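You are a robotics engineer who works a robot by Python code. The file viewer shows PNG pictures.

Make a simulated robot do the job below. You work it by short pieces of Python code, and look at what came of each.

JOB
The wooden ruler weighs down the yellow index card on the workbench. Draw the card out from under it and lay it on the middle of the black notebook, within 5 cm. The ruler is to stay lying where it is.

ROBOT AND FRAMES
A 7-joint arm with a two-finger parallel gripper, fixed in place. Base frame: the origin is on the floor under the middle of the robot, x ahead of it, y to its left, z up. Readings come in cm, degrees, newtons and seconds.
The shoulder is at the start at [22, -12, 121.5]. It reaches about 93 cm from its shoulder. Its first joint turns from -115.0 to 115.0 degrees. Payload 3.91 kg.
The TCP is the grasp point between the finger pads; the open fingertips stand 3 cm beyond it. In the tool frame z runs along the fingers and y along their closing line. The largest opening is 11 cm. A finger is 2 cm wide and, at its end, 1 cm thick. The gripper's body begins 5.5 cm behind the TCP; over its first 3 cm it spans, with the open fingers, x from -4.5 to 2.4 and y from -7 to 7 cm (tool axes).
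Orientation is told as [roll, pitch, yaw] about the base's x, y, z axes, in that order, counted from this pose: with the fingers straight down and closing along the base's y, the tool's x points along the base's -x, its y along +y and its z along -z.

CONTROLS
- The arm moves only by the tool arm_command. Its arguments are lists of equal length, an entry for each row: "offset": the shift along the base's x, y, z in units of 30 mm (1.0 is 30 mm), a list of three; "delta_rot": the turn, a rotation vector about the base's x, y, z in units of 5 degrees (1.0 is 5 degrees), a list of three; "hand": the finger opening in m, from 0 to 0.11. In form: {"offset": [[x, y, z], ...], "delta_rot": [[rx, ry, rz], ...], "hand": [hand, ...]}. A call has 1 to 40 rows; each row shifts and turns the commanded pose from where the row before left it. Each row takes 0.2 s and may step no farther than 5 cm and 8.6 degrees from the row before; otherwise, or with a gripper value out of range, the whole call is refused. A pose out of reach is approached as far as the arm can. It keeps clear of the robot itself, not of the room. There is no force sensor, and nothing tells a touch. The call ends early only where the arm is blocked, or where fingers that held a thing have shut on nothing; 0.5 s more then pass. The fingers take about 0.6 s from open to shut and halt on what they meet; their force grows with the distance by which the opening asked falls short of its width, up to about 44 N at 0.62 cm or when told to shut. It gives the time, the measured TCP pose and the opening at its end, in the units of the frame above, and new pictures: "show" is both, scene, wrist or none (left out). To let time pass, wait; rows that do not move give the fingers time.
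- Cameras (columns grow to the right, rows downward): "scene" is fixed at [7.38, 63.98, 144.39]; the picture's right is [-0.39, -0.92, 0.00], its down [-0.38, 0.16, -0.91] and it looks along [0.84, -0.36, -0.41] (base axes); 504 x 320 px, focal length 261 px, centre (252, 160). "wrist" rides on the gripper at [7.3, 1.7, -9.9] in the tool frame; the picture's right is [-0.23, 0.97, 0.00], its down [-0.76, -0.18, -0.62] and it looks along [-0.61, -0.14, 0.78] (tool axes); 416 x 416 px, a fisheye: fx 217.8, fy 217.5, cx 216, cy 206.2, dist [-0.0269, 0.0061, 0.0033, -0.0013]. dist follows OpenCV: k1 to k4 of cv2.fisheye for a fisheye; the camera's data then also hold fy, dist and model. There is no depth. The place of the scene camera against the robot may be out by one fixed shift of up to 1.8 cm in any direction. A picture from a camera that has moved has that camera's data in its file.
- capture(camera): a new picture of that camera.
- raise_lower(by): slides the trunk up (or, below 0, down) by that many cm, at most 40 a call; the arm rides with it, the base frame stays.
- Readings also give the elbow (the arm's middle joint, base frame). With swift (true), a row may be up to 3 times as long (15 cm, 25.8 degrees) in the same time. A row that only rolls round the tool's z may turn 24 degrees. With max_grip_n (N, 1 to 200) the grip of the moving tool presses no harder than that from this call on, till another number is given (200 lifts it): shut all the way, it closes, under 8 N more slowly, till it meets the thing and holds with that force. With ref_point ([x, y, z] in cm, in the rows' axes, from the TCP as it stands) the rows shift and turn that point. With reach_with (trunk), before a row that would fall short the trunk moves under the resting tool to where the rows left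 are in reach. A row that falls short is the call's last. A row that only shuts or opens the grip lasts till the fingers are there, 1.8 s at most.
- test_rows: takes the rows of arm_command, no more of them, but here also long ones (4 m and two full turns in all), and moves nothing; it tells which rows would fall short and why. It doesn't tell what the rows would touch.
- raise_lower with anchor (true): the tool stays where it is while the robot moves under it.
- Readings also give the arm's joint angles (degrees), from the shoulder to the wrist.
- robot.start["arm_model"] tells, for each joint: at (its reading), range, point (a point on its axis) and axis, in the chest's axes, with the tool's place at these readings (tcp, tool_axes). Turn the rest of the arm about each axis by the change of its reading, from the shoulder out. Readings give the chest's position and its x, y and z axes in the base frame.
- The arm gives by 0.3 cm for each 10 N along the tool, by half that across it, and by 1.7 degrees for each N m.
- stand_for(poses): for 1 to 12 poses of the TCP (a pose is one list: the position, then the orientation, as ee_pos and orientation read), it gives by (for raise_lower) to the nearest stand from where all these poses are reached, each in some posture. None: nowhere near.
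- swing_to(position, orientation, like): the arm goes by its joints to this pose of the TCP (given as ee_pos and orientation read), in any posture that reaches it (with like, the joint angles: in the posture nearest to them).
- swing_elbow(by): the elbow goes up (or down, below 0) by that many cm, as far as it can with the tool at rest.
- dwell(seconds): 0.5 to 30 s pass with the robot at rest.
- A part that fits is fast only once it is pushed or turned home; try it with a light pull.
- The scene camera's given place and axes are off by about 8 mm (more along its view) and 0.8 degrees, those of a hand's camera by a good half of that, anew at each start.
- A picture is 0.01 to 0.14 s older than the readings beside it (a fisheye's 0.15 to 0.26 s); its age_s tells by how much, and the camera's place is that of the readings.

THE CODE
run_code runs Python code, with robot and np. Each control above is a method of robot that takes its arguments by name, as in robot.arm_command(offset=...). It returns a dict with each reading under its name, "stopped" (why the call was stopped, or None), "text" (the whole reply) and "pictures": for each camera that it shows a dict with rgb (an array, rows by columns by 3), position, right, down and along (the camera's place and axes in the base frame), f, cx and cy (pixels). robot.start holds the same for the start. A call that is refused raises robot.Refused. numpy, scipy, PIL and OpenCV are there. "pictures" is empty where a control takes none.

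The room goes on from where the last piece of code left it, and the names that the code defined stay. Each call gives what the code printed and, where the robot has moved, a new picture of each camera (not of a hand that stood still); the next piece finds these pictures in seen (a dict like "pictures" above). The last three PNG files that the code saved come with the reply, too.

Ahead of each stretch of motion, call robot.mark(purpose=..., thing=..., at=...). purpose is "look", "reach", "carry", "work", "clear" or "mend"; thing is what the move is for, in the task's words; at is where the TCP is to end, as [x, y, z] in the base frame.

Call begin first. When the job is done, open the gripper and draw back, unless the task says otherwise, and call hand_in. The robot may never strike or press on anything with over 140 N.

Request:
begin()

```text
The code runs in /workdir/runs/start0.
clock: 0.0
ee_pos: [55.45, -4.43, 113.99]
orientation: [0.1, 0.0, 0.0]
width: 11.0
joint angles: [-12.1, 9.6, 1.0, 131.6, -0.3, 38.8, 13.2]
elbow: [31.68, -9.68, 158.14]
trunk travel left (down, up): [-79.0, 20.0]
chest position: [22.08, -0.07, 121.37]
chest axes: [[1.0, 0.0004, -0.0008], [-0.0004, 1.0, 0.0004], [0.0008, -0.0004, 1.0]]
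at 0 s; pictures: scene, wrist
```

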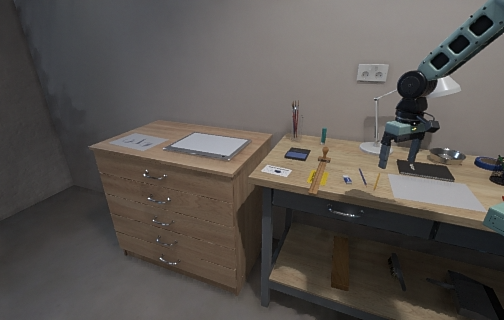

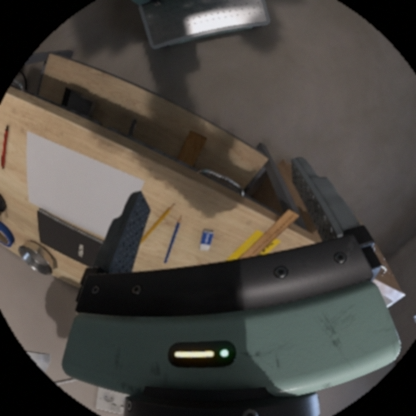

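```python
from PIL import Image
import cv2
print(robot.start.keys())
for k,v in robot.start.items():
    if k!='pictures': print(k, v)
P=robot.start['pictures']
for c in P:
    print(c,{k:v for k,v in P[c].items() if k!='rgb'})
s=P['scene']['rgb']; w=P['wrist']['rgb']
Image.fromarray(s[120:230,240:400]).resize((1280,880),Image.BICUBIC).save('a.png')
Image.fromarray(w).resize((1248,1248),Image.BICUBIC).save('b.png')
Image.fromarray(s[100:240,340:504]).resize((164*7,140*7),Image.BICUBIC).save('c.png')
```

```text
dict_keys(['stopped', 'text', 'clock', 'ee_pos', 'orientation', 'width', 'joint angles', 'elbow', 'trunk travel left (down, up)', 'chest position', 'chest axes', 'pictures', 'arm_model'])
stopped None
text clock: 0.0
ee_pos: [55.45, -4.43, 113.99]
orientation: [0.1, 0.0, 0.0]
width: 11.0
joint angles: [-12.1, 9.6, 1.0, 131.6, -0.3, 38.8, 13.2]
elbow: [31.68, -9.68, 158.14]
trunk travel left (down, up): [-79.0, 20.0]
chest position: [22.08, -0.07, 121.37]
chest axes: [[1.0, 0.0004, -0.0008], [-0.0004, 1.0, 0.0004], [0.0008, -0.0004, 1.0]]
clock 0.0
ee_pos [55.45, -4.43, 113.99]
orientation [0.1, 0.0, 0.0]
width 11.0
joint angles [-12.1, 9.6, 1.0, 131.6, -0.3, 38.8, 13.2]
elbow [31.68, -9.68, 158.14]
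trunk travel left (down, up) [-79.0, 20.0]
chest position [22.08, -0.07, 121.37]
chest axes [[1.0, 0.0004, -0.0008], [-0.0004, 1.0, 0.0004], [0.0008, -0.0004, 1.0]]
arm_model {'at': [-12.09, 9.56, 0.98, 131.64, -0.25, 38.8, 13.23], 'range': [[-112.0, 112.0], [-18.0, 155.0], [-147.0, 147.0], [2.0, 147.0], [-164.0, 164.0], [-115.0, 115.0], [-172.0, 172.0]], 'point': [[-0.09, -11.95, -9.96], [-0.09, -11.95, 0.04], [1.76, -11.55, 11.33], [9.73, -9.76, 37.05], [19.22, -7.54, 31.0], [33.27, -4.24, 13.08], [33.28, -4.24, 6.08]], 'axis': [[0.0008, -0.0004, -1.0], [-0.2095, 0.9778, -0.0006], [0.1616, 0.0352, 0.9862], [-0.2259, 0.9741, 0.0023], [0.6106, 0.1434, -0.7789], [-0.2293, 0.9734, -0.0005], [0.0008, -0.0003, -1.0]], 'slides': [False, False, False, False, False, False, False], 'tcp': [33.29, -4.25, -7.42], 'tool_axes': [[-1.0, -0.0004, -0.0008], [-0.0004, 1.0, -0.0003], [0.0008, -0.0003, -1.0]]}
scene {'position': array([  7.38,  63.98, 144.39]), 'right': array([-0.3932, -0.9195,  0.    ]), 'down': array([-0.3805,  0.1627, -0.9104]), 'along': array([ 0.837 , -0.3579, -0.4138]), 'f': 260.8, 'cx': 252.0, 'cy': 160.0, 'age_s': 0.059}
wrist {'position': array([ 48.05,  -2.52, 123.77]), 'right': array([ 2.266e-01,  9.740e-01, -1.000e-04]), 'down': array([ 0.762 , -0.1773,  0.6228]), 'along': array([ 0.6066, -0.1411, -0.7824]), 'f': 217.8, 'cx': 216.0, 'cy': 206.2, 'fy': 217.5, 'dist': array([-0.0269,  0.0061,  0.0033, -0.0013]), 'model': 'fisheye', 'age_s': 0.232}
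at 0 s; pictures: a.png, b.png, c.png
```

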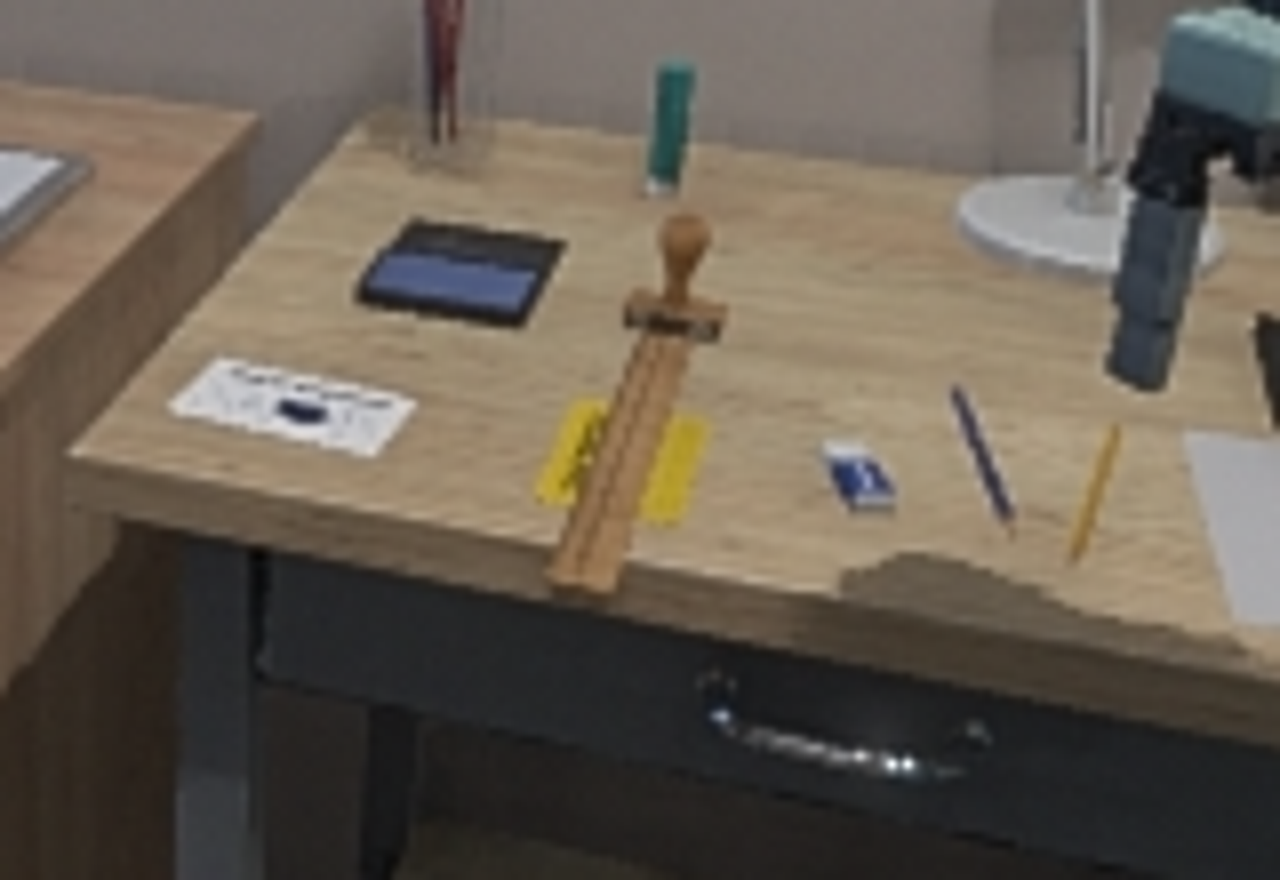

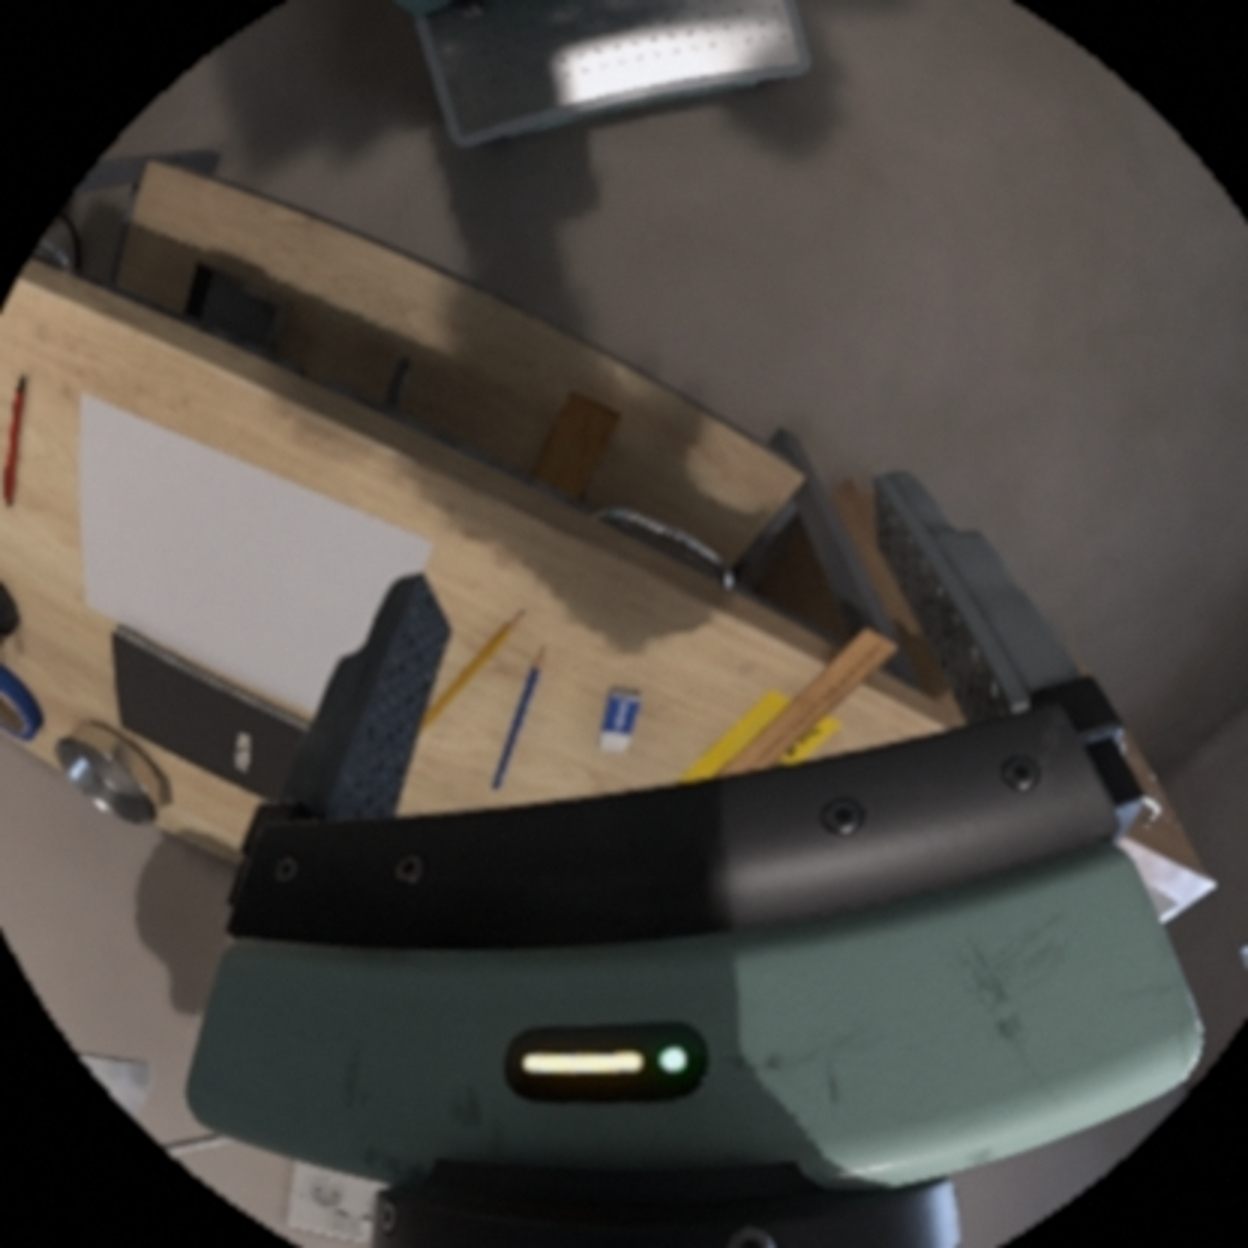

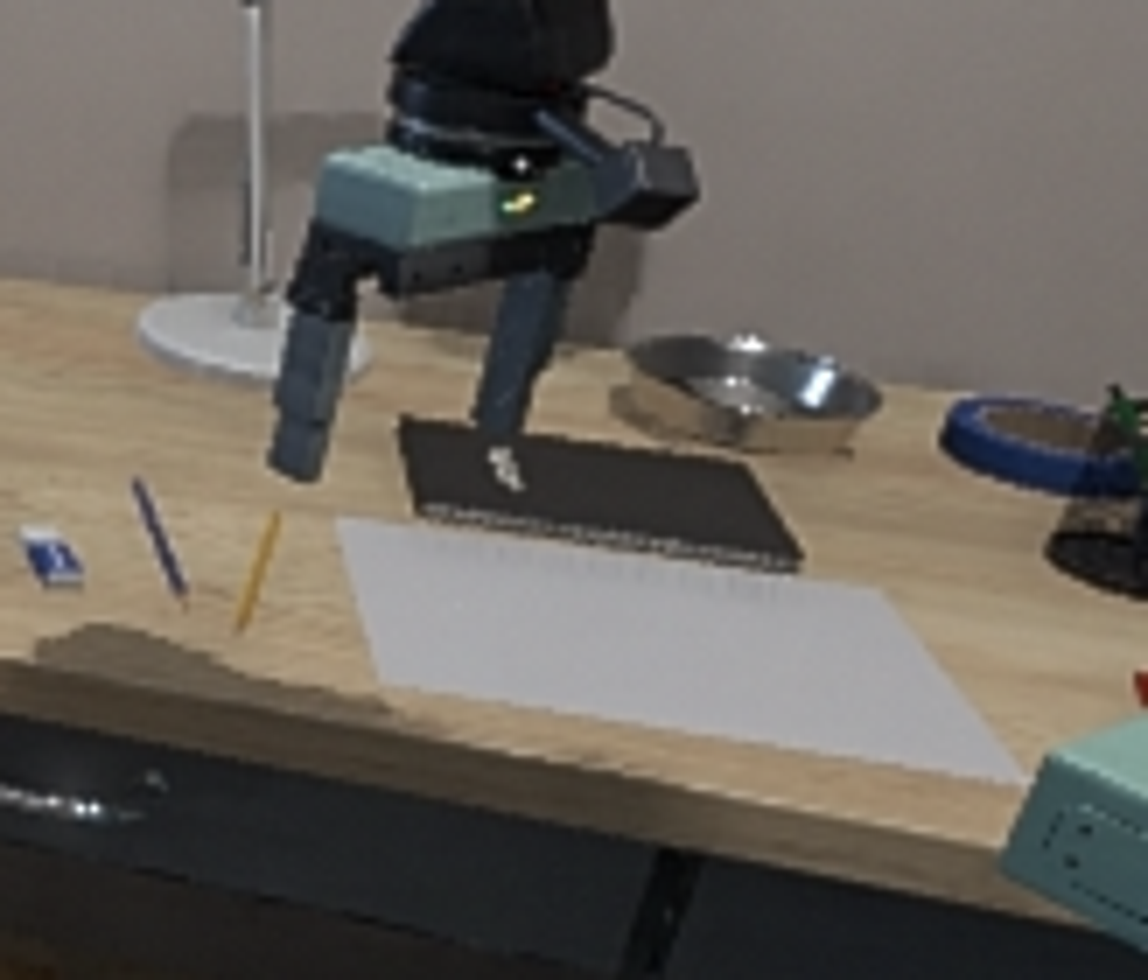

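```python
def ray(p,u,v):
    if p.get('model')=='fisheye':
        K=np.array([[p['f'],0,p['cx']],[0,p['fy'],p['cy']],[0,0,1]])
        xd=(u-p['cx'])/p['f']; yd=(v-p['cy'])/p['fy']; td=np.hypot(xd,yd); k=p['dist']; t=td
        for i in range(30):
            t=td/(1+k[0]*t**2+k[1]*t**4+k[2]*t**6+k[3]*t**8)
        d=np.array([xd/td*np.sin(t),yd/td*np.sin(t),np.cos(t)]) if td>1e-9 else np.array([0,0,1.])
    else:
        d=np.array([(u-p['cx'])/p['f'],(v-p['cy'])/p['f'],1])
    d=d[0]*p['right']+d[1]*p['down']+d[2]*p['along']
    return np.array(p['position'],float),d/np.linalg.norm(d)
def proj(p,X):
    X=np.asarray(X,float)
    d=X-p['position']; x=d@p['right']; y=d@p['down']; z=d@p['along']
    if p.get('model')=='fisheye':
        r=np.hypot(x,y); t=np.arctan2(r,z); k=p['dist']; td=t*(1+k[0]*t**2+k[1]*t**4+k[2]*t**6+k[3]*t**8)
        return np.stack([p['cx']+p['f']*td*x/r,p['cy']+p['fy']*td*y/r],-1)
    return np.stack([p['cx']+p['f']*x/z,p['cy']+p['f']*y/z],-1)
def tri(*rs):
    A=np.zeros((3,3));b=np.zeros(3)
    for o,d in rs:
        M=np.eye(3)-np.outer(d,d);A+=M;b+=M@o
    X=np.linalg.solve(A,b)
    return X,[round(float(np.linalg.norm(np.cross(X-o,d))),2) for o,d in rs]
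def onz(p,u,v,z):
    o,d=ray(p,u,v); return o+d*(z-o[2])/d[2]
S=P['scene'];W=P['wrist']
A=lambda u,v:(240+u/8-.5,120+v/8-.5)
B=lambda u,v:(u/3-.5,v/3-.5)
C=lambda u,v:(340+u/7-.5,100+v/7-.5)
np.set_printoptions(precision=2,suppress=True)
for n,a,b in [('ruler end R',A(615,592),B(866,628)),('ruler end L',A(550,582),B(897,646)),('card NR',A(678,524),B(775,692)),('card NL',A(536,498),B(840,724)),('eraser far',A(843,443),B(615,748)),('bluepen far',A(955,387),B(497,788)),('bluepen tip',A(1014,540),B(543,648)),('ypen tip',A(1070,570),B(525,608)),('paper NL',C(383,683),B(432,545)),('paper NR',C(1030,785),B(83,394)),('paper FR',C(882,590),B(88,603)),('nb NR',C(803,560),B(114,630)),('nb FR',C(745,462),B(122,722))]:
    print(n,*tri(ray(S,*a),ray(W,*b)))
```

```text
ruler end R [78.51  5.94 89.77] [0.01, 0.01]
ruler end L [80.72  8.28 89.75] [0.09, 0.09]
card NR [82.95 -1.15 89.81] [0.14, 0.14]
card NL [88.51  3.8  89.47] [0.02, 0.02]
eraser far [ 85.33 -13.98  90.74] [0.1, 0.1]
bluepen far [ 89.21 -25.8   90.17] [0.11, 0.11]
bluepen tip [ 75.28 -16.61  89.39] [0.14, 0.14]
ypen tip [ 71.52 -16.55  89.64] [0.09, 0.09]
paper NL [ 65.52 -21.19  89.04] [0.19, 0.19]
paper NR [ 45.46 -43.84  88.92] [0.09, 0.09]
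paper FR [ 61.65 -59.76  88.27] [0.02, 0.02]
nb NR [ 64.61 -56.34  89.64] [0.01, 0.01]
nb FR [ 75.46 -67.61  89.46] [0.07, 0.07]
at 0 s; pictures: none, as the robot has not moved
```

```python
def top(p,x0,x1,y0,y1,z,s=12,grid=5):
    xs=np.arange(x1,x0,-1/s); ys=np.arange(y1,y0,-1/s)
    X,Y=np.meshgrid(xs,ys,indexing='ij')
    uv=proj(p,np.stack([X,Y,np.full_like(X,z)],-1)).astype(np.float32)
    im=cv2.remap(p['rgb'],uv[...,0],uv[...,1],cv2.INTER_CUBIC).copy()
    if grid:
        ov=im.copy()
        for x in range(int(np.ceil(x0/grid)*grid),int(x1)+1,grid):
            r=int(round((x1-x)*s)); cv2.line(ov,(0,r),(im.shape[1],r),(0,255,255),1); cv2.putText(im,str(x),(2,r-2),0,.45,(255,0,0),1); cv2.putText(ov,str(x),(2,r-2),0,.45,(255,0,0),1)
        for y in range(int(np.ceil(y0/grid)*grid),int(y1)+1,grid):
            c=int(round((y1-y)*s)); cv2.line(ov,(c,0),(c,im.shape[0]),(0,255,255),1); cv2.putText(im,str(y),(c+2,12),0,.45,(255,0,0),1); cv2.putText(ov,str(y),(c+2,12),0,.45,(255,0,0),1)
        im=cv2.addWeighted(im,.75,ov,.25,0)
    return im
Image.fromarray(top(S,40,125,-75,30,89.5,10,10)).save('a.png')
Image.fromarray(top(W,40,125,-75,30,89.5,10,10)).save('b.png')
Image.fromarray(np.hstack([top(S,72,108,-20,14,89.5,22),top(W,72,108,-20,14,89.5,22)])).save('c.png')
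```

```text
at 0 s; pictures: a.png, b.png, c.png
```

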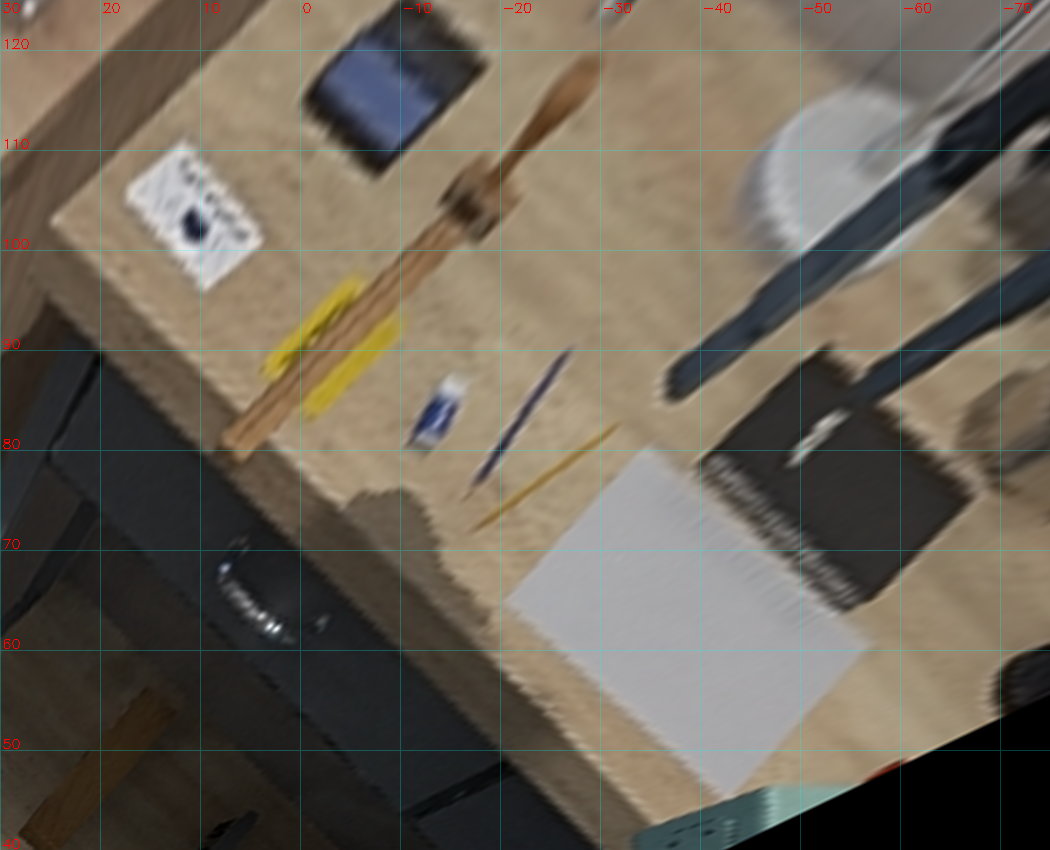

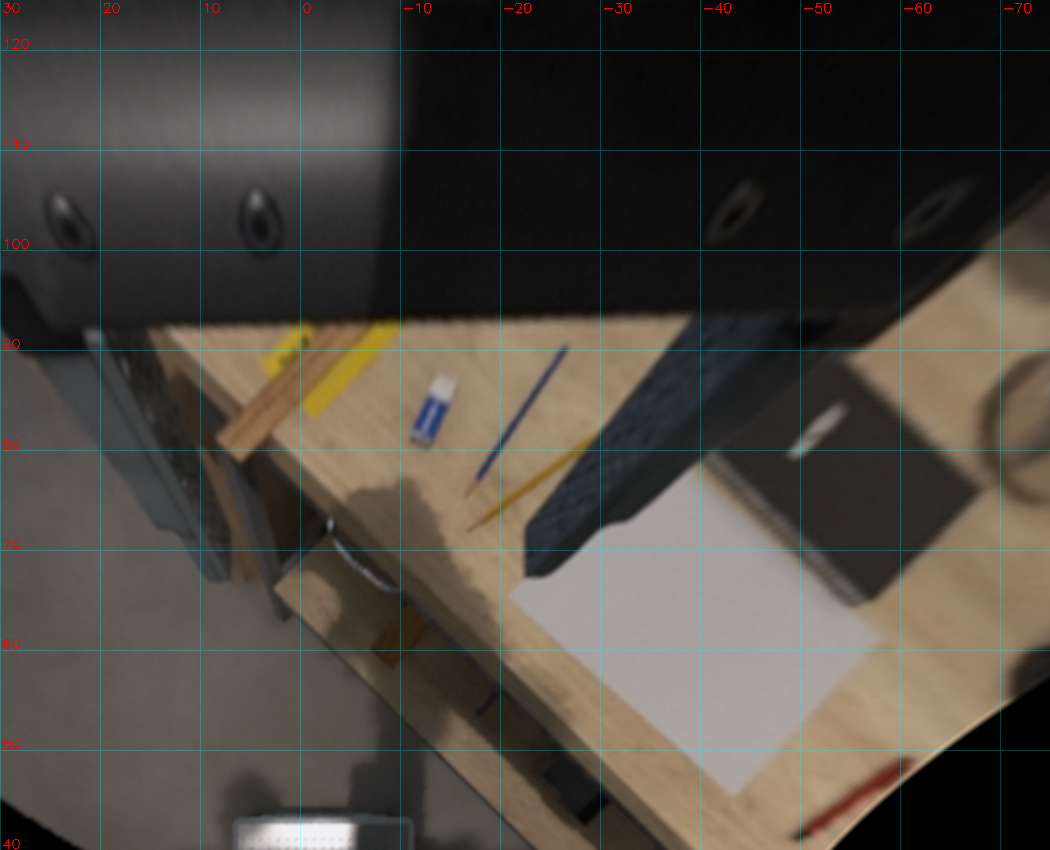

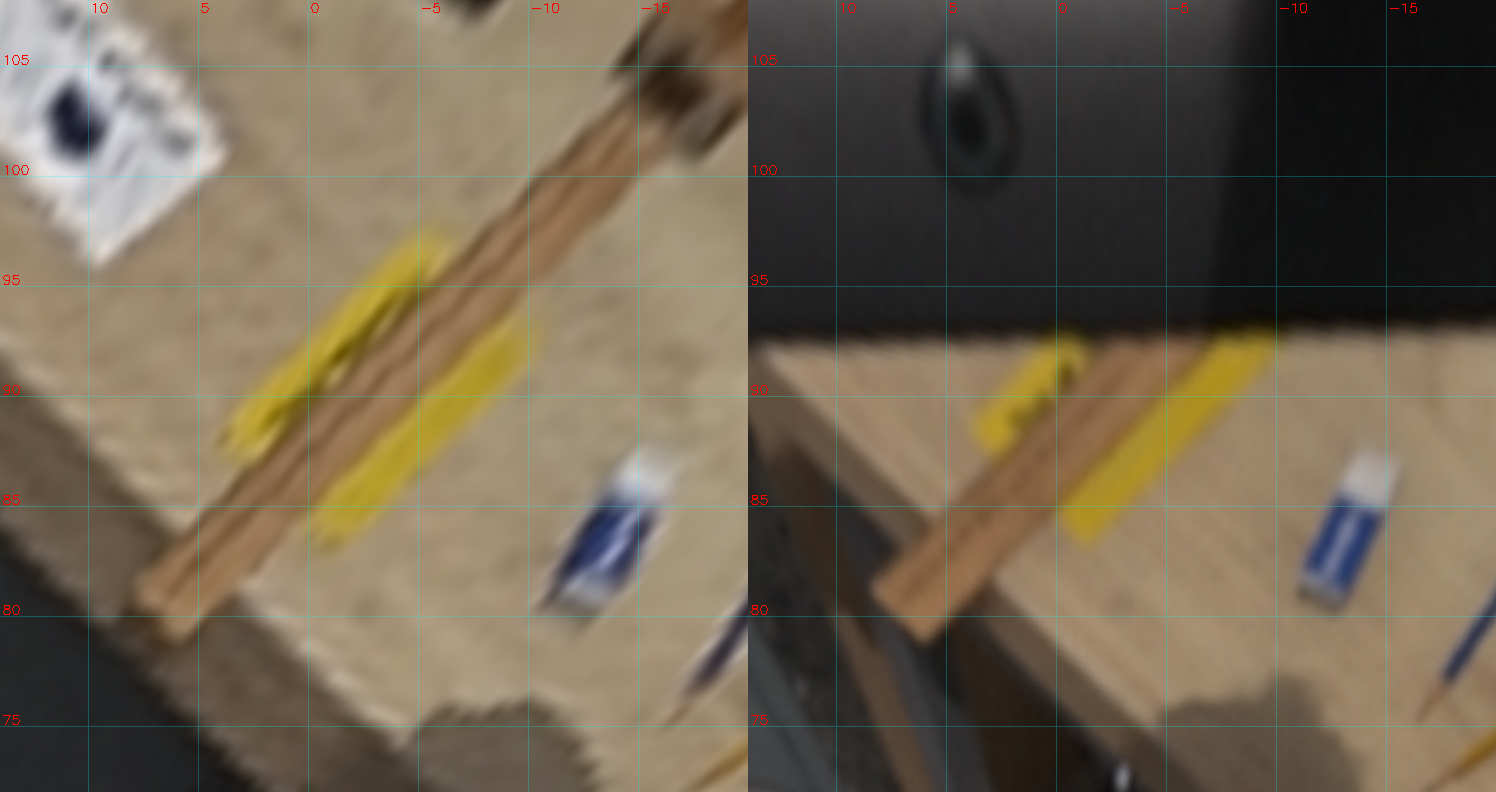

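```python
from scipy.spatial.transform import Rotation as Rot, Slerp
U=np.array([1,-1,0])/2**.5; V=np.array([1,1,0])/2**.5; Z=np.array([0,0,1.])
BF=np.stack([U,V,Z],1)
def b2w(u,v,z): return BF@np.array([u,v,z],float)
def w2b(X): return np.asarray(X)@BF
R0=np.diag([-1.,1,-1])
def Rof(o): return Rot.from_euler('xyz',o,degrees=True).as_matrix()@R0
def oof(R): return Rot.from_matrix(R@R0).as_euler('xyz',degrees=True)
def rv(ax,deg): return Rot.from_rotvec(np.asarray(ax)*np.radians(deg)).as_matrix()
def Rpress(tilt,roll=0,yaw=0): # roll>0: left (+v) finger lower
    return rv(Z,yaw)@rv(U,-roll)@rv(V,-tilt)@Rof([0,0,-45])
cmd=dict(p=np.array(robot.start['ee_pos']),R=Rof(robot.start['orientation']),w=11.0)
def rows_from(poses,c=None):
    c=c or cmd; p,R=c['p'],c['R']; o=[];d=[];h=[]
    for q,Q,w in poses:
        o.append(((q-p)/3).tolist()); d.append((np.degrees(Rot.from_matrix(Q@R.T).as_rotvec())/5).tolist()); h.append(float(np.clip(w/100,0,.11))); p,R=q,Q
    return dict(offset=o,delta_rot=d,hand=h)
def seg(a,b,n,ease=True):
    sl=Slerp([0,1],Rot.from_matrix([a[1],b[1]])); out=[]
    for i in range(1,n+1):
        t=i/n; s=(t*t*(3-2*t)) if ease else t
        out.append((a[0]+(b[0]-a[0])*s,sl(s).as_matrix(),a[2]+(b[2]-a[2])*s))
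    return out
def cur(): return (cmd['p'].copy(),cmd['R'].copy(),cmd['w'])
log=[]
def go(poses,show='both',**kw):
    r=robot.arm_command(**rows_from(poses),show=show,**kw)
    cmd['p'],cmd['R'],cmd['w']=poses[-1]
    log.append(r)
    Rm=Rof(r['orientation'])
    print('stopped',r['stopped'],'t',r['clock'],'ee',r['ee_pos'],r['orientation'],'w',r['width'],'joints',r['joint angles'])
    print(' bench ee',w2b(r['ee_pos']),'err',w2b(np.array(r['ee_pos'])-cmd['p']),'rot err',w2b(np.degrees(Rot.from_matrix(Rm@cmd['R'].T).as_rotvec())),'chest',r['chest position'])
    return r
def tcp_for(pt,R,loc): return pt-R@np.array(loc,float)
for tilt in (15,20,25,30):
    R=Rpress(tilt)
    ps=[(tcp_for(b2w(*q),R,[1,0,3]),R,5) for q in [(60,64,100),(67,64.3,89.5),(67,67.5,89.5),(71,67.5,89.5),(58,68,89.5)]]
    print(tilt,oof(R),robot.test_rows(**rows_from(ps))['text'])
def topb(p,u0,u1,v0,v1,z,s=20,grid=2):
    us=np.arange(u1,u0,-1/s); vs=np.arange(v1,v0,-1/s)
    a,b=np.meshgrid(us,vs,indexing='ij')
    uv=proj(p,np.stack([a,b,np.full_like(a,z)],-1)@BF.T).astype(np.float32)
    im=cv2.remap(p['rgb'],uv[...,0],uv[...,1],cv2.INTER_CUBIC).copy()
    if grid:
        ov=im.copy()
        for x in range(int(np.ceil(u0/grid)*grid),int(u1)+1,grid):
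            r=int(round((u1-x)*s)); cv2.line(ov,(0,r),(im.shape[1],r),(0,255,255),1)
            for q in (im,ov): cv2.putText(q,str(x),(2,r-2),0,.42,(255,0,0),1)
        for y in range(int(np.ceil(v0/grid)*grid),int(v1)+1,grid):
            c=int(round((v1-y)*s)); cv2.line(ov,(c,0),(c,im.shape[0]),(0,255,255),1)
            for q in (im,ov): cv2.putText(q,str(y),(c+2,12),0,.42,(255,0,0),1)
        im=cv2.addWeighted(im,.8,ov,.2,0)
    return im
Image.fromarray(np.hstack([topb(S,48,92,46,80,89.6),topb(W,48,92,46,80,89.6)])).save('a.png')
```

```text
15 [  0. -15. -45.] would fall short: row 4 (row 4: the arm is stretched; short by 2.8 cm and 0.0 degrees; another posture of the arm reaches the last pose; with reach_with the robot looks for a place from which the rows are in reach)
20 [  0. -20. -45.] would fall short: row 4 (row 4: the arm is stretched; short by 1.0 cm and 0.0 degrees; another posture of the arm reaches the last pose; with reach_with the robot looks for a place from which the rows are in reach)
25 [  0. -25. -45.] every row is in reach
30 [  0. -30. -45.] every row is in reach
at 0 s; pictures: scene, wrist, a.png
```

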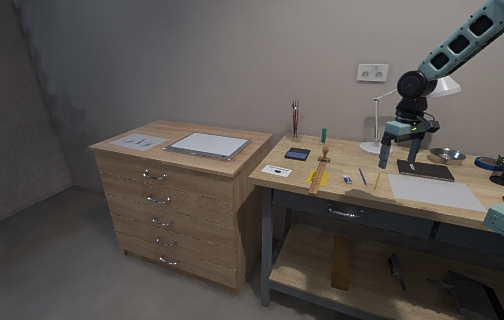

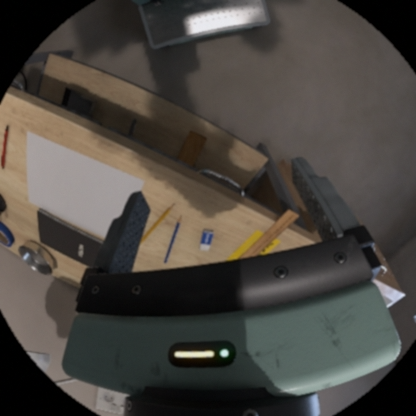

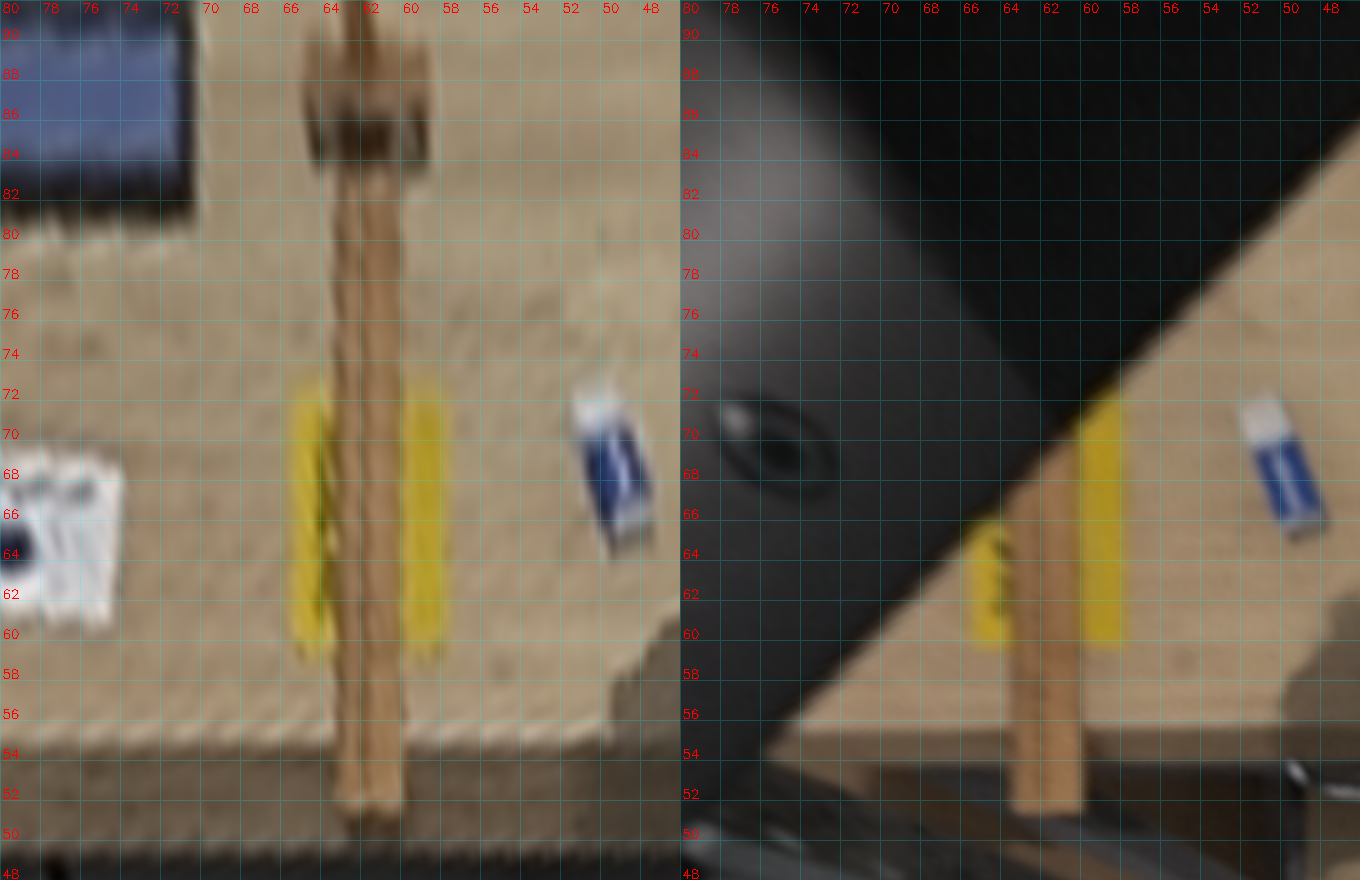

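```python
R=Rpress(25)
p=tcp_for(b2w(61,64.3,98.5),R,[1,0,3])
robot.mark(purpose='reach',thing='yellow index card',at=p.tolist())
r1=go(seg(cur(),(p,R,6.0),13))
W1=r1['pictures']['wrist'];S1=r1['pictures']['scene']
W1=robot.capture(camera='wrist')['pictures']['wrist']
Image.fromarray(W1['rgb'][::-1,::-1]).resize((1248,1248),Image.BICUBIC).save('a.png')
Image.fromarray(np.hstack([topb(W,48,92,46,80,89.6),topb(W1,48,92,46,80,89.6)])).save('b.png')
Image.fromarray(S1['rgb'][100:210,240:400]).resize((1280,880),Image.BICUBIC).save('c.png')
```

```text
stopped None t 3.9 ee [88.21, 2.73, 101.64] [-0.1, -25.1, -44.7] w 6.02 joints [-31.2, 60.4, -22.7, 69.8, -5.1, 41.4, 69.7]
 bench ee [ 60.44  64.3  101.64] err [-0.19  0.   -0.  ] rot err [-0.09 -0.1   0.26] chest [22.08, 0.09, 121.44]
at 4 s; pictures: scene, wrist, a.png, b.png, c.png
```

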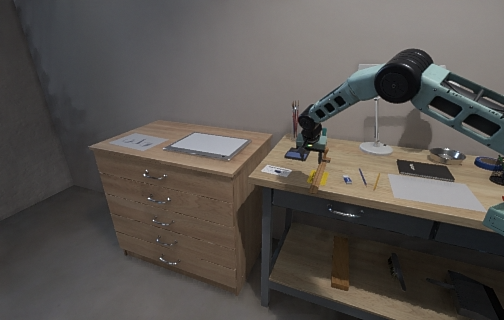

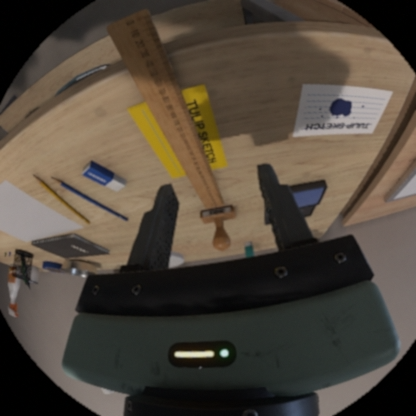

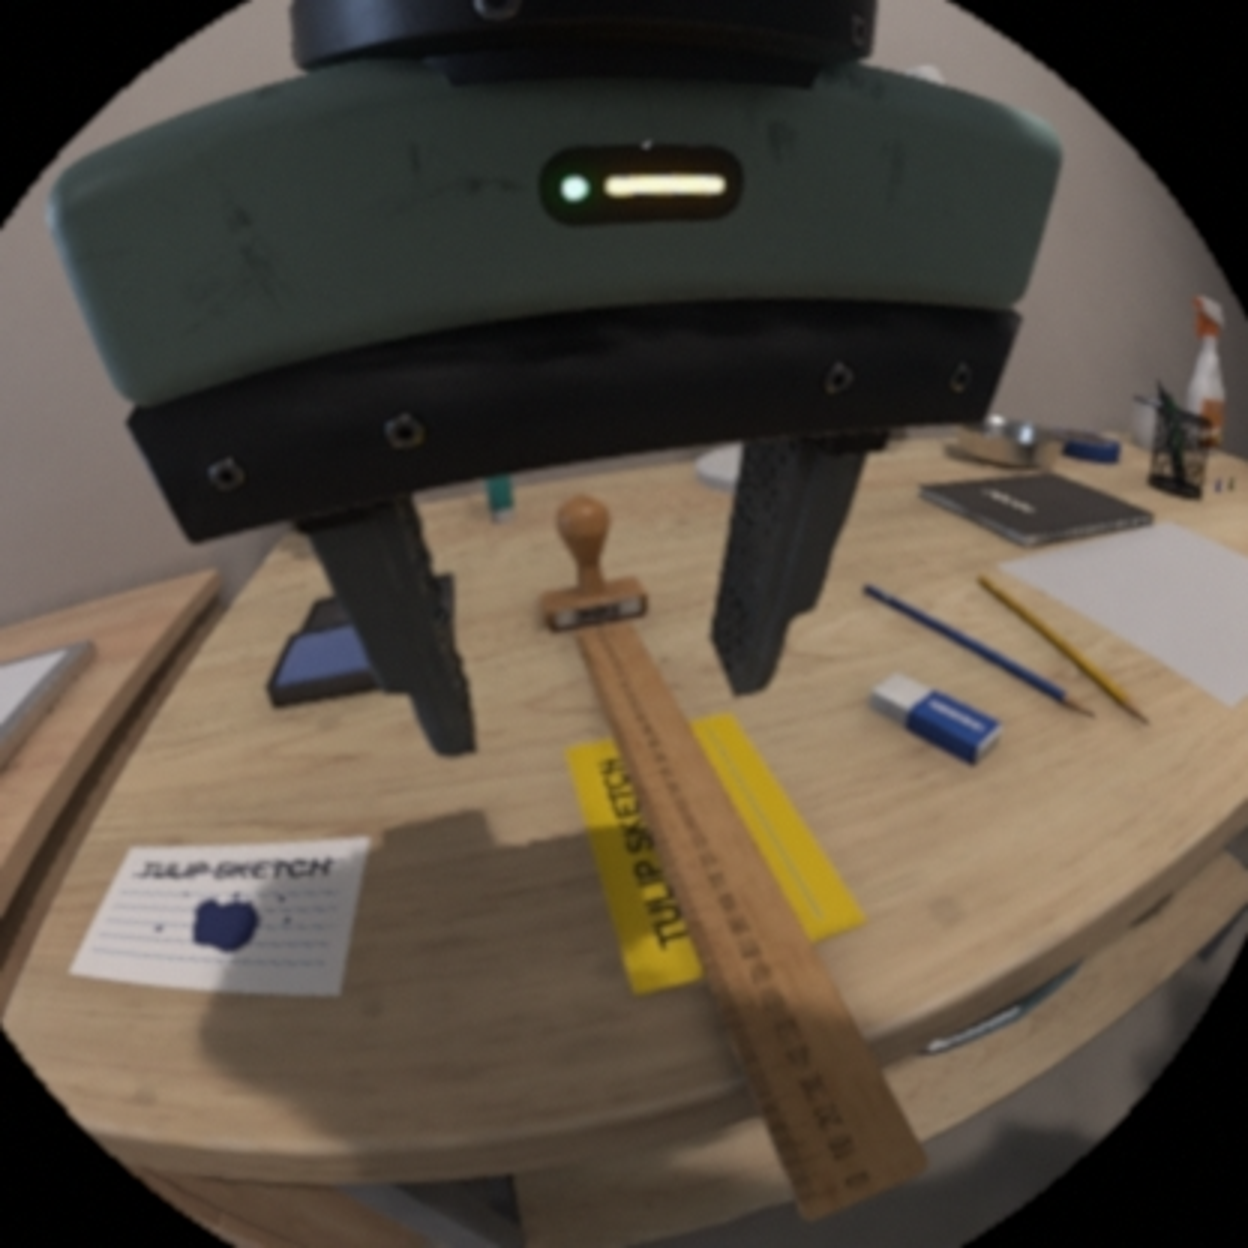

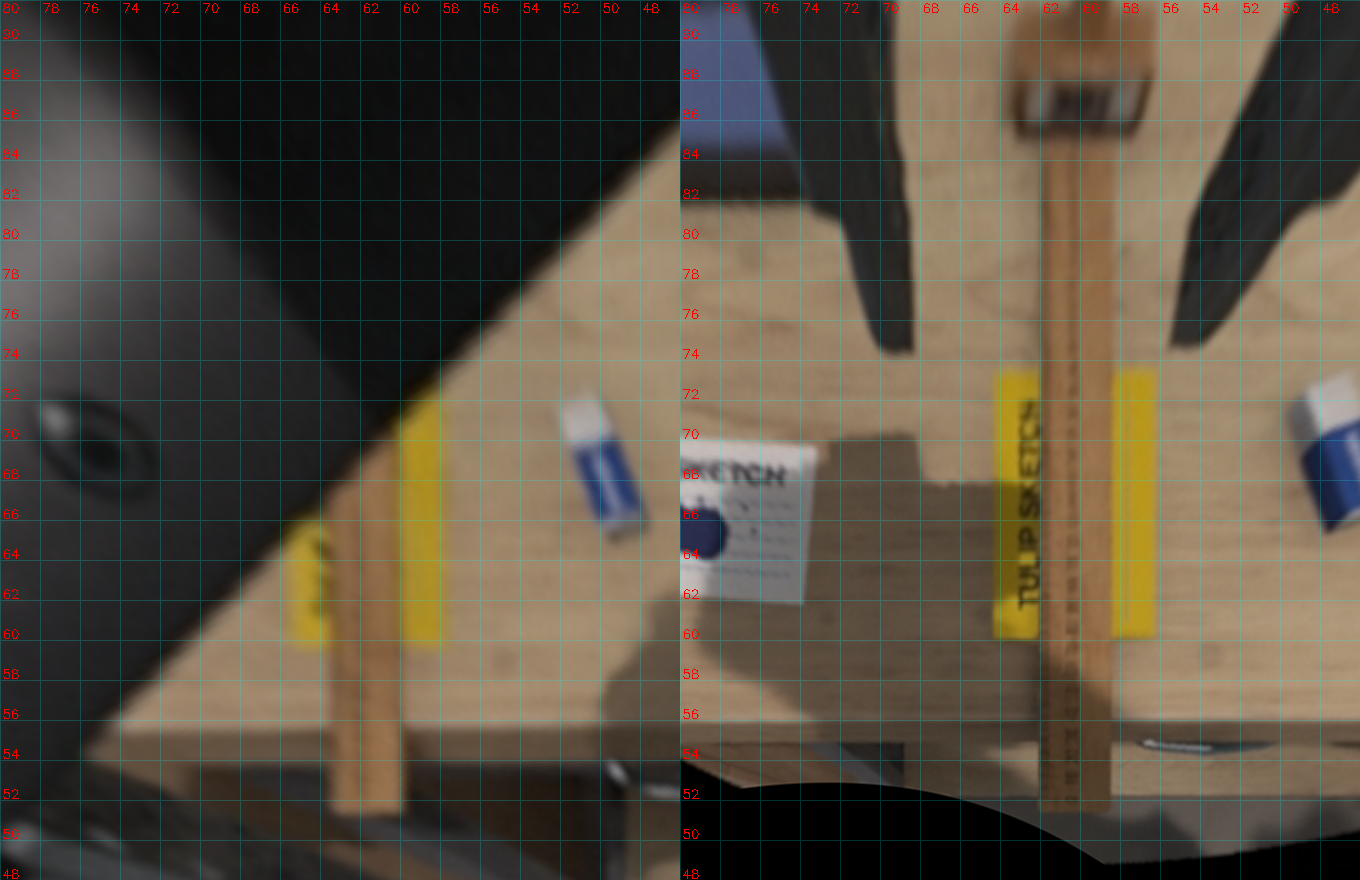

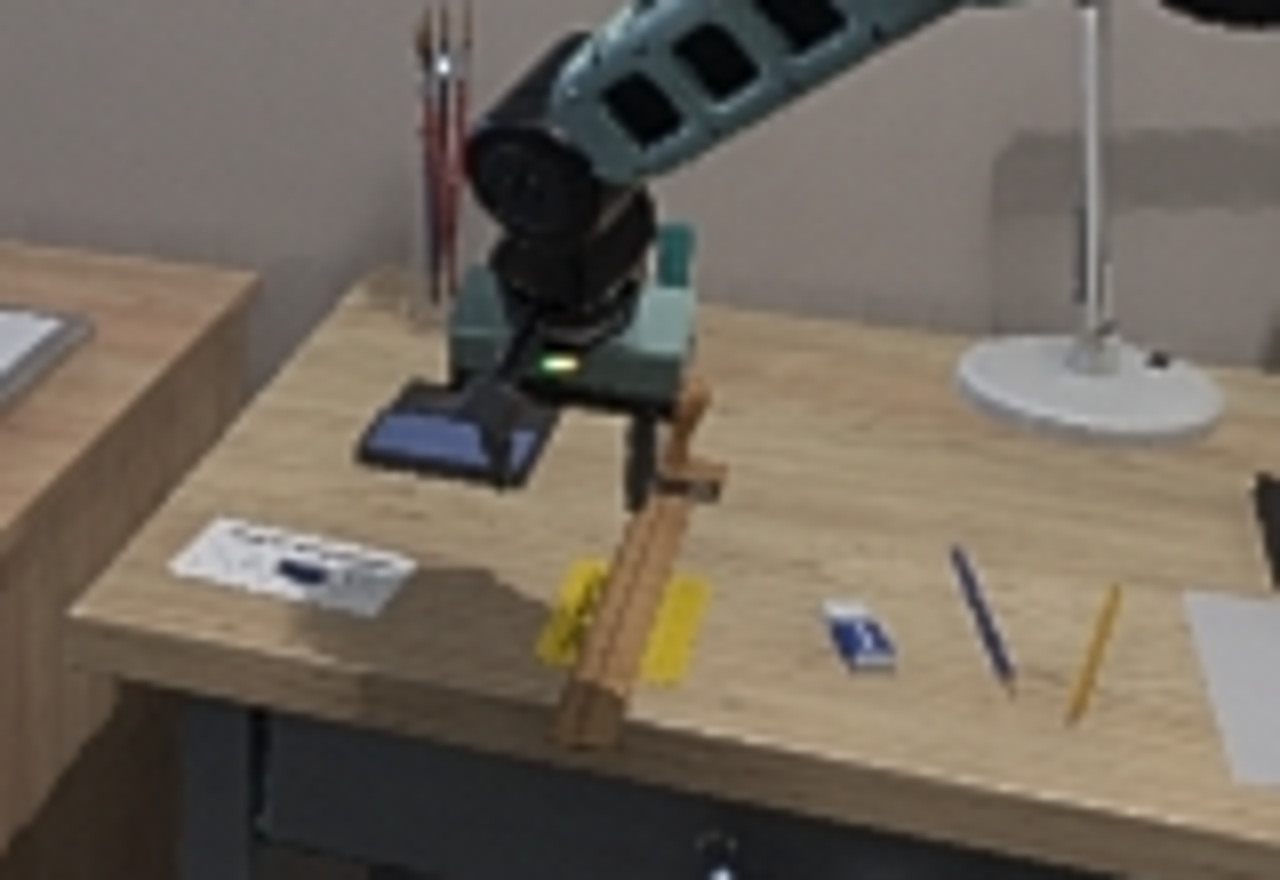

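```python
def avg(cam,n=6):
    ps=[robot.capture(camera=cam)['pictures'][cam] for i in range(n)]
    p=dict(ps[-1]); p['rgb']=np.mean([q['rgb'].astype(float) for q in ps],0).round().astype(np.uint8); return p
W1=avg('wrist'); S1=avg('scene')
def zoom(p,x0,y0,x1,y1,s,gamma=1,pts=()):
    im=(255*(p['rgb'][y0:y1,x0:x1]/255.)**gamma).astype(np.uint8)
    im=cv2.resize(im,None,fx=s,fy=s,interpolation=cv2.INTER_CUBIC)
    for u,v in pts: cv2.circle(im,(int(round((u-x0+.5)*s)),int(round((v-y0+.5)*s))),3,(255,0,0),-1)
    return im
def tips(r):
    R=Rof(r['orientation']);p=np.array(r['ee_pos']);w=r['width']
    return np.array([p+R@[x,sg*(w/2+t),3] for sg in(1,-1) for t in (0,1) for x in (1,-1)])
Image.fromarray(zoom(W1,120,150,330,280,7,.6,proj(W1,tips(r1)))).save('a.png')
Image.fromarray(zoom(W,90,140,370,290,5,.6,proj(W,tips(robot.start)))).save('b.png')
Image.fromarray(np.hstack([zoom(W1,190,190,250,255,12,.8),zoom(S1,290,135,350,200,12,.8,proj(S1,tips(r1)))])).save('c.png')
for p,r in((W,robot.start),(W1,r1)):
    R=Rof(r['orientation']); print((p['position']-r['ee_pos'])@R,[np.round(p[k]@R,4).tolist() for k in('right','down','along')])
```

```text
[ 7.4   1.93 -9.78] [[-0.2266, 0.974, 0.0018], [-0.762, -0.1762, -0.6231], [-0.6066, -0.1425, 0.7822]]
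[ 7.33  1.6  -9.93] [[-0.2274, 0.9738, -0.0012], [-0.7612, -0.1784, -0.6236], [-0.6074, -0.1409, 0.7818]]
at 4 s; pictures: a.png, b.png, c.png
```

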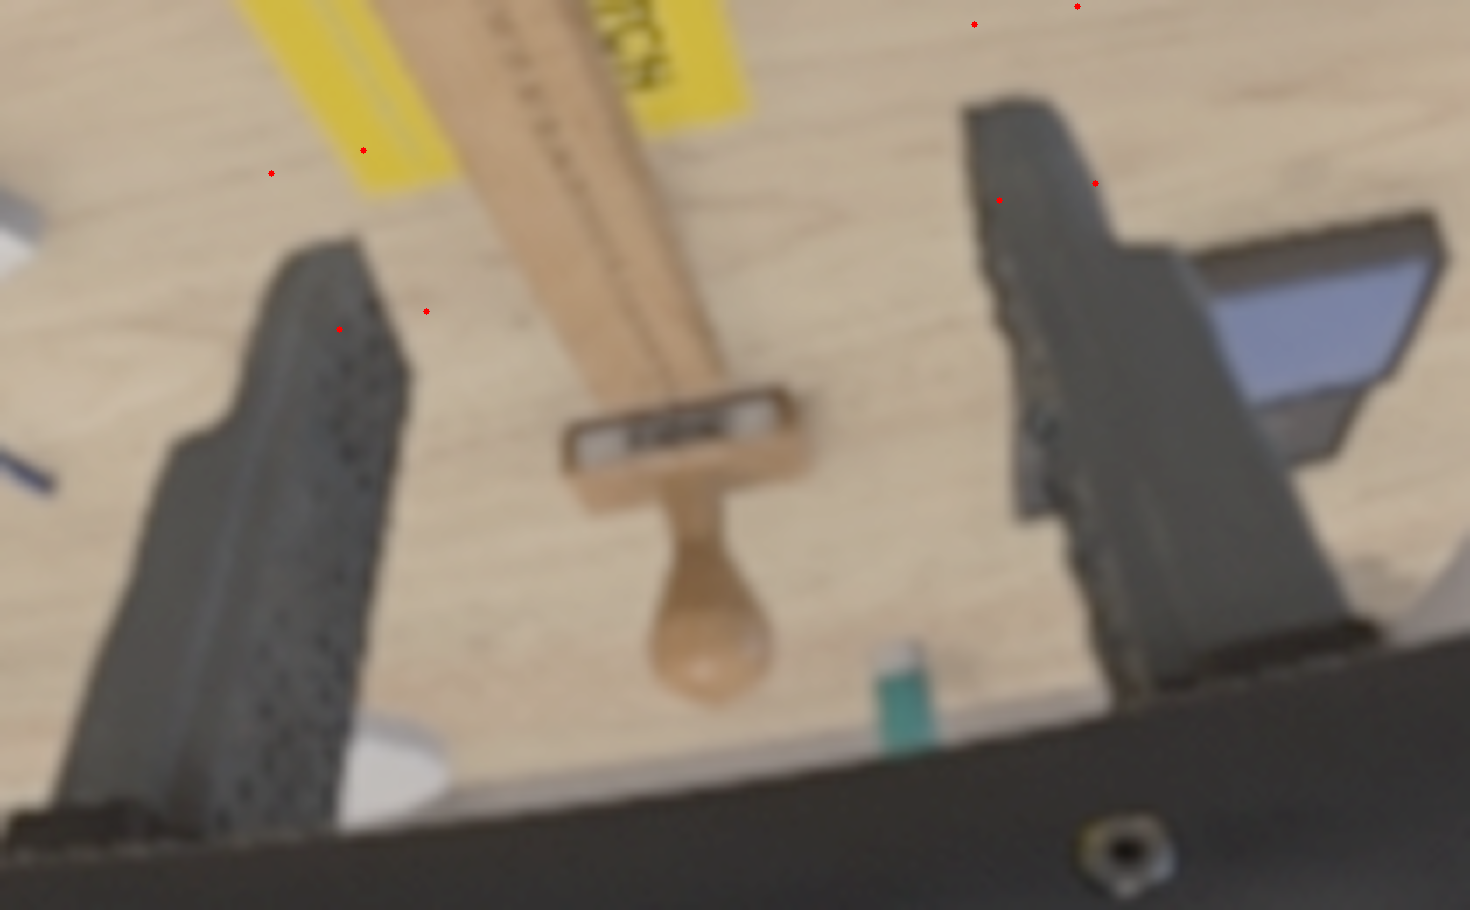

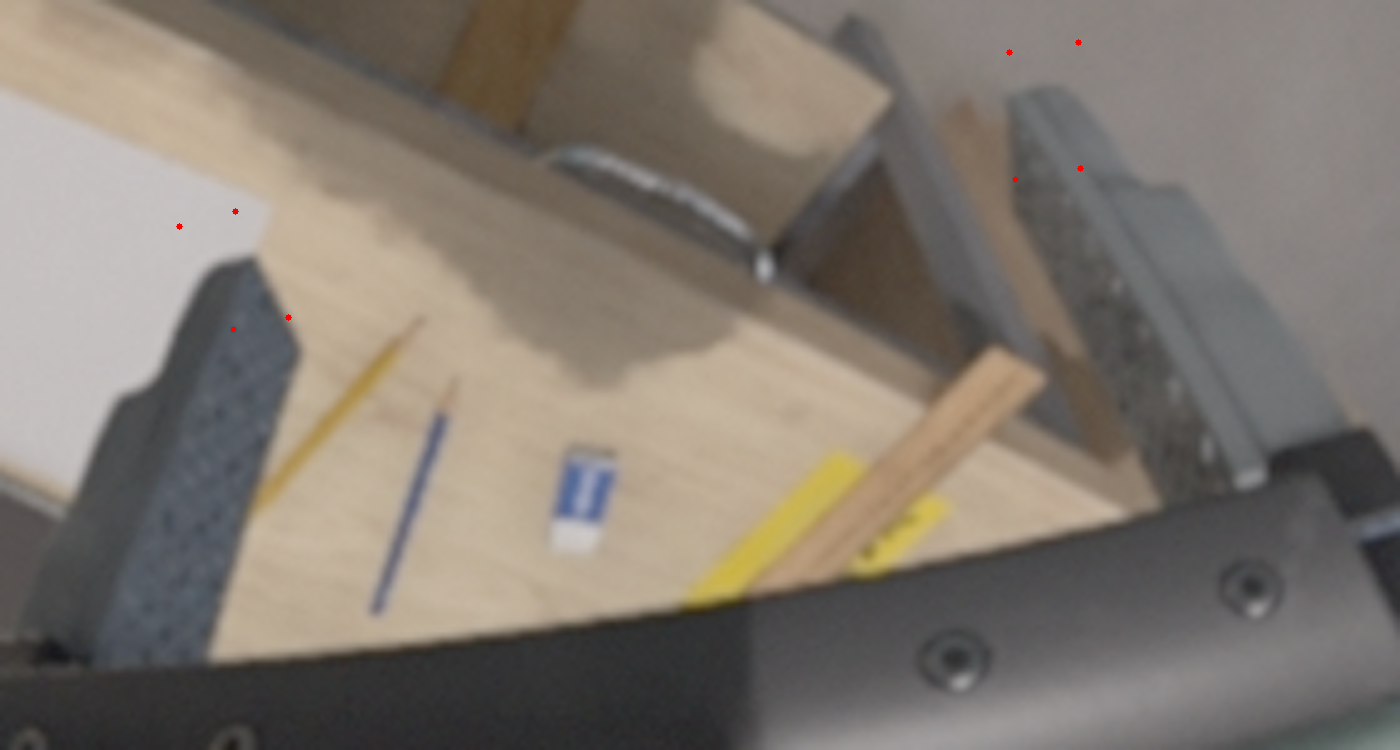

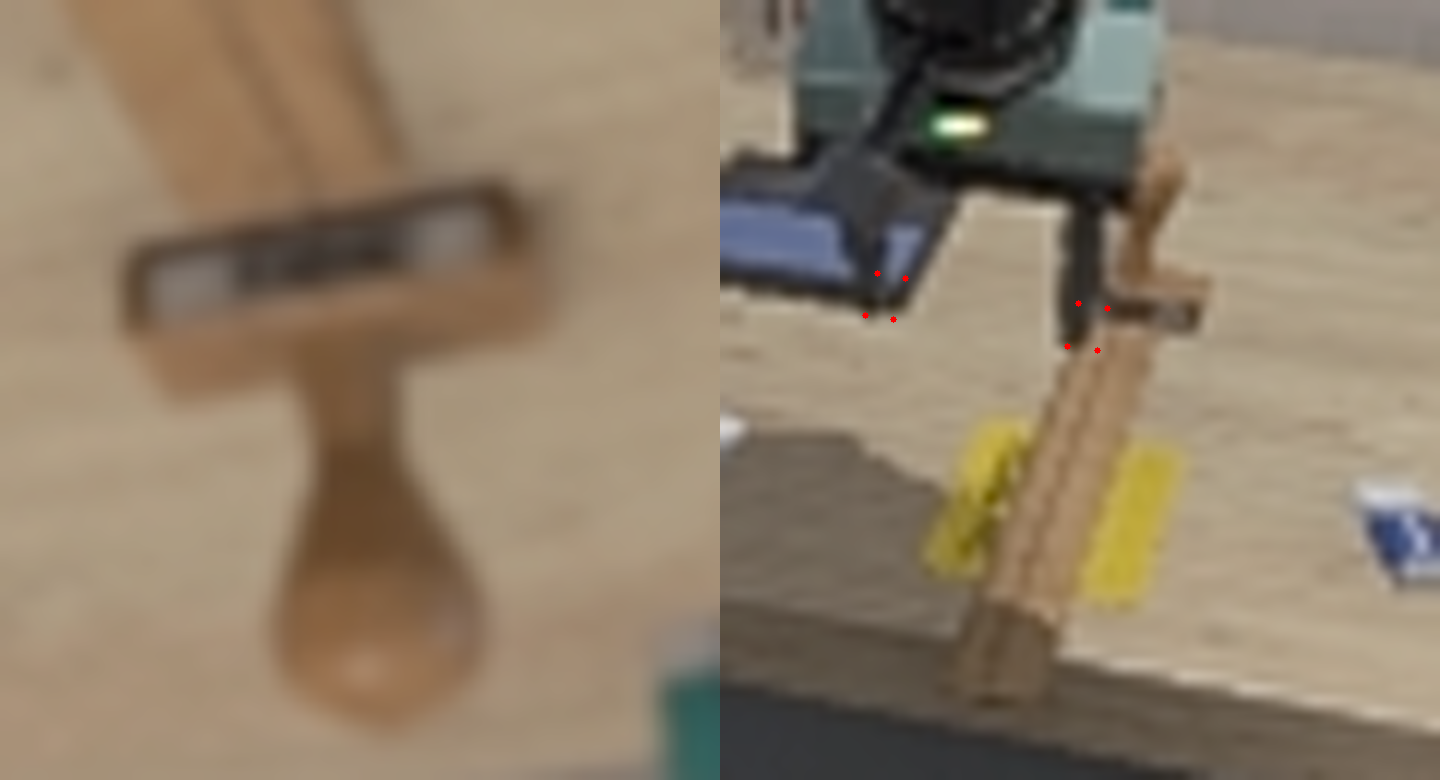

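```python
Image.fromarray(zoom(W1,0,0,240,270,5,.8)).save('a.png')
Image.fromarray(zoom(S1,240,150,504,220,6,.8)).save('b.png')
Image.fromarray(zoom(W1,240,0,416,260,5,.8)).save('c.png')
```

```text
at 4 s; pictures: a.png, b.png, c.png
```

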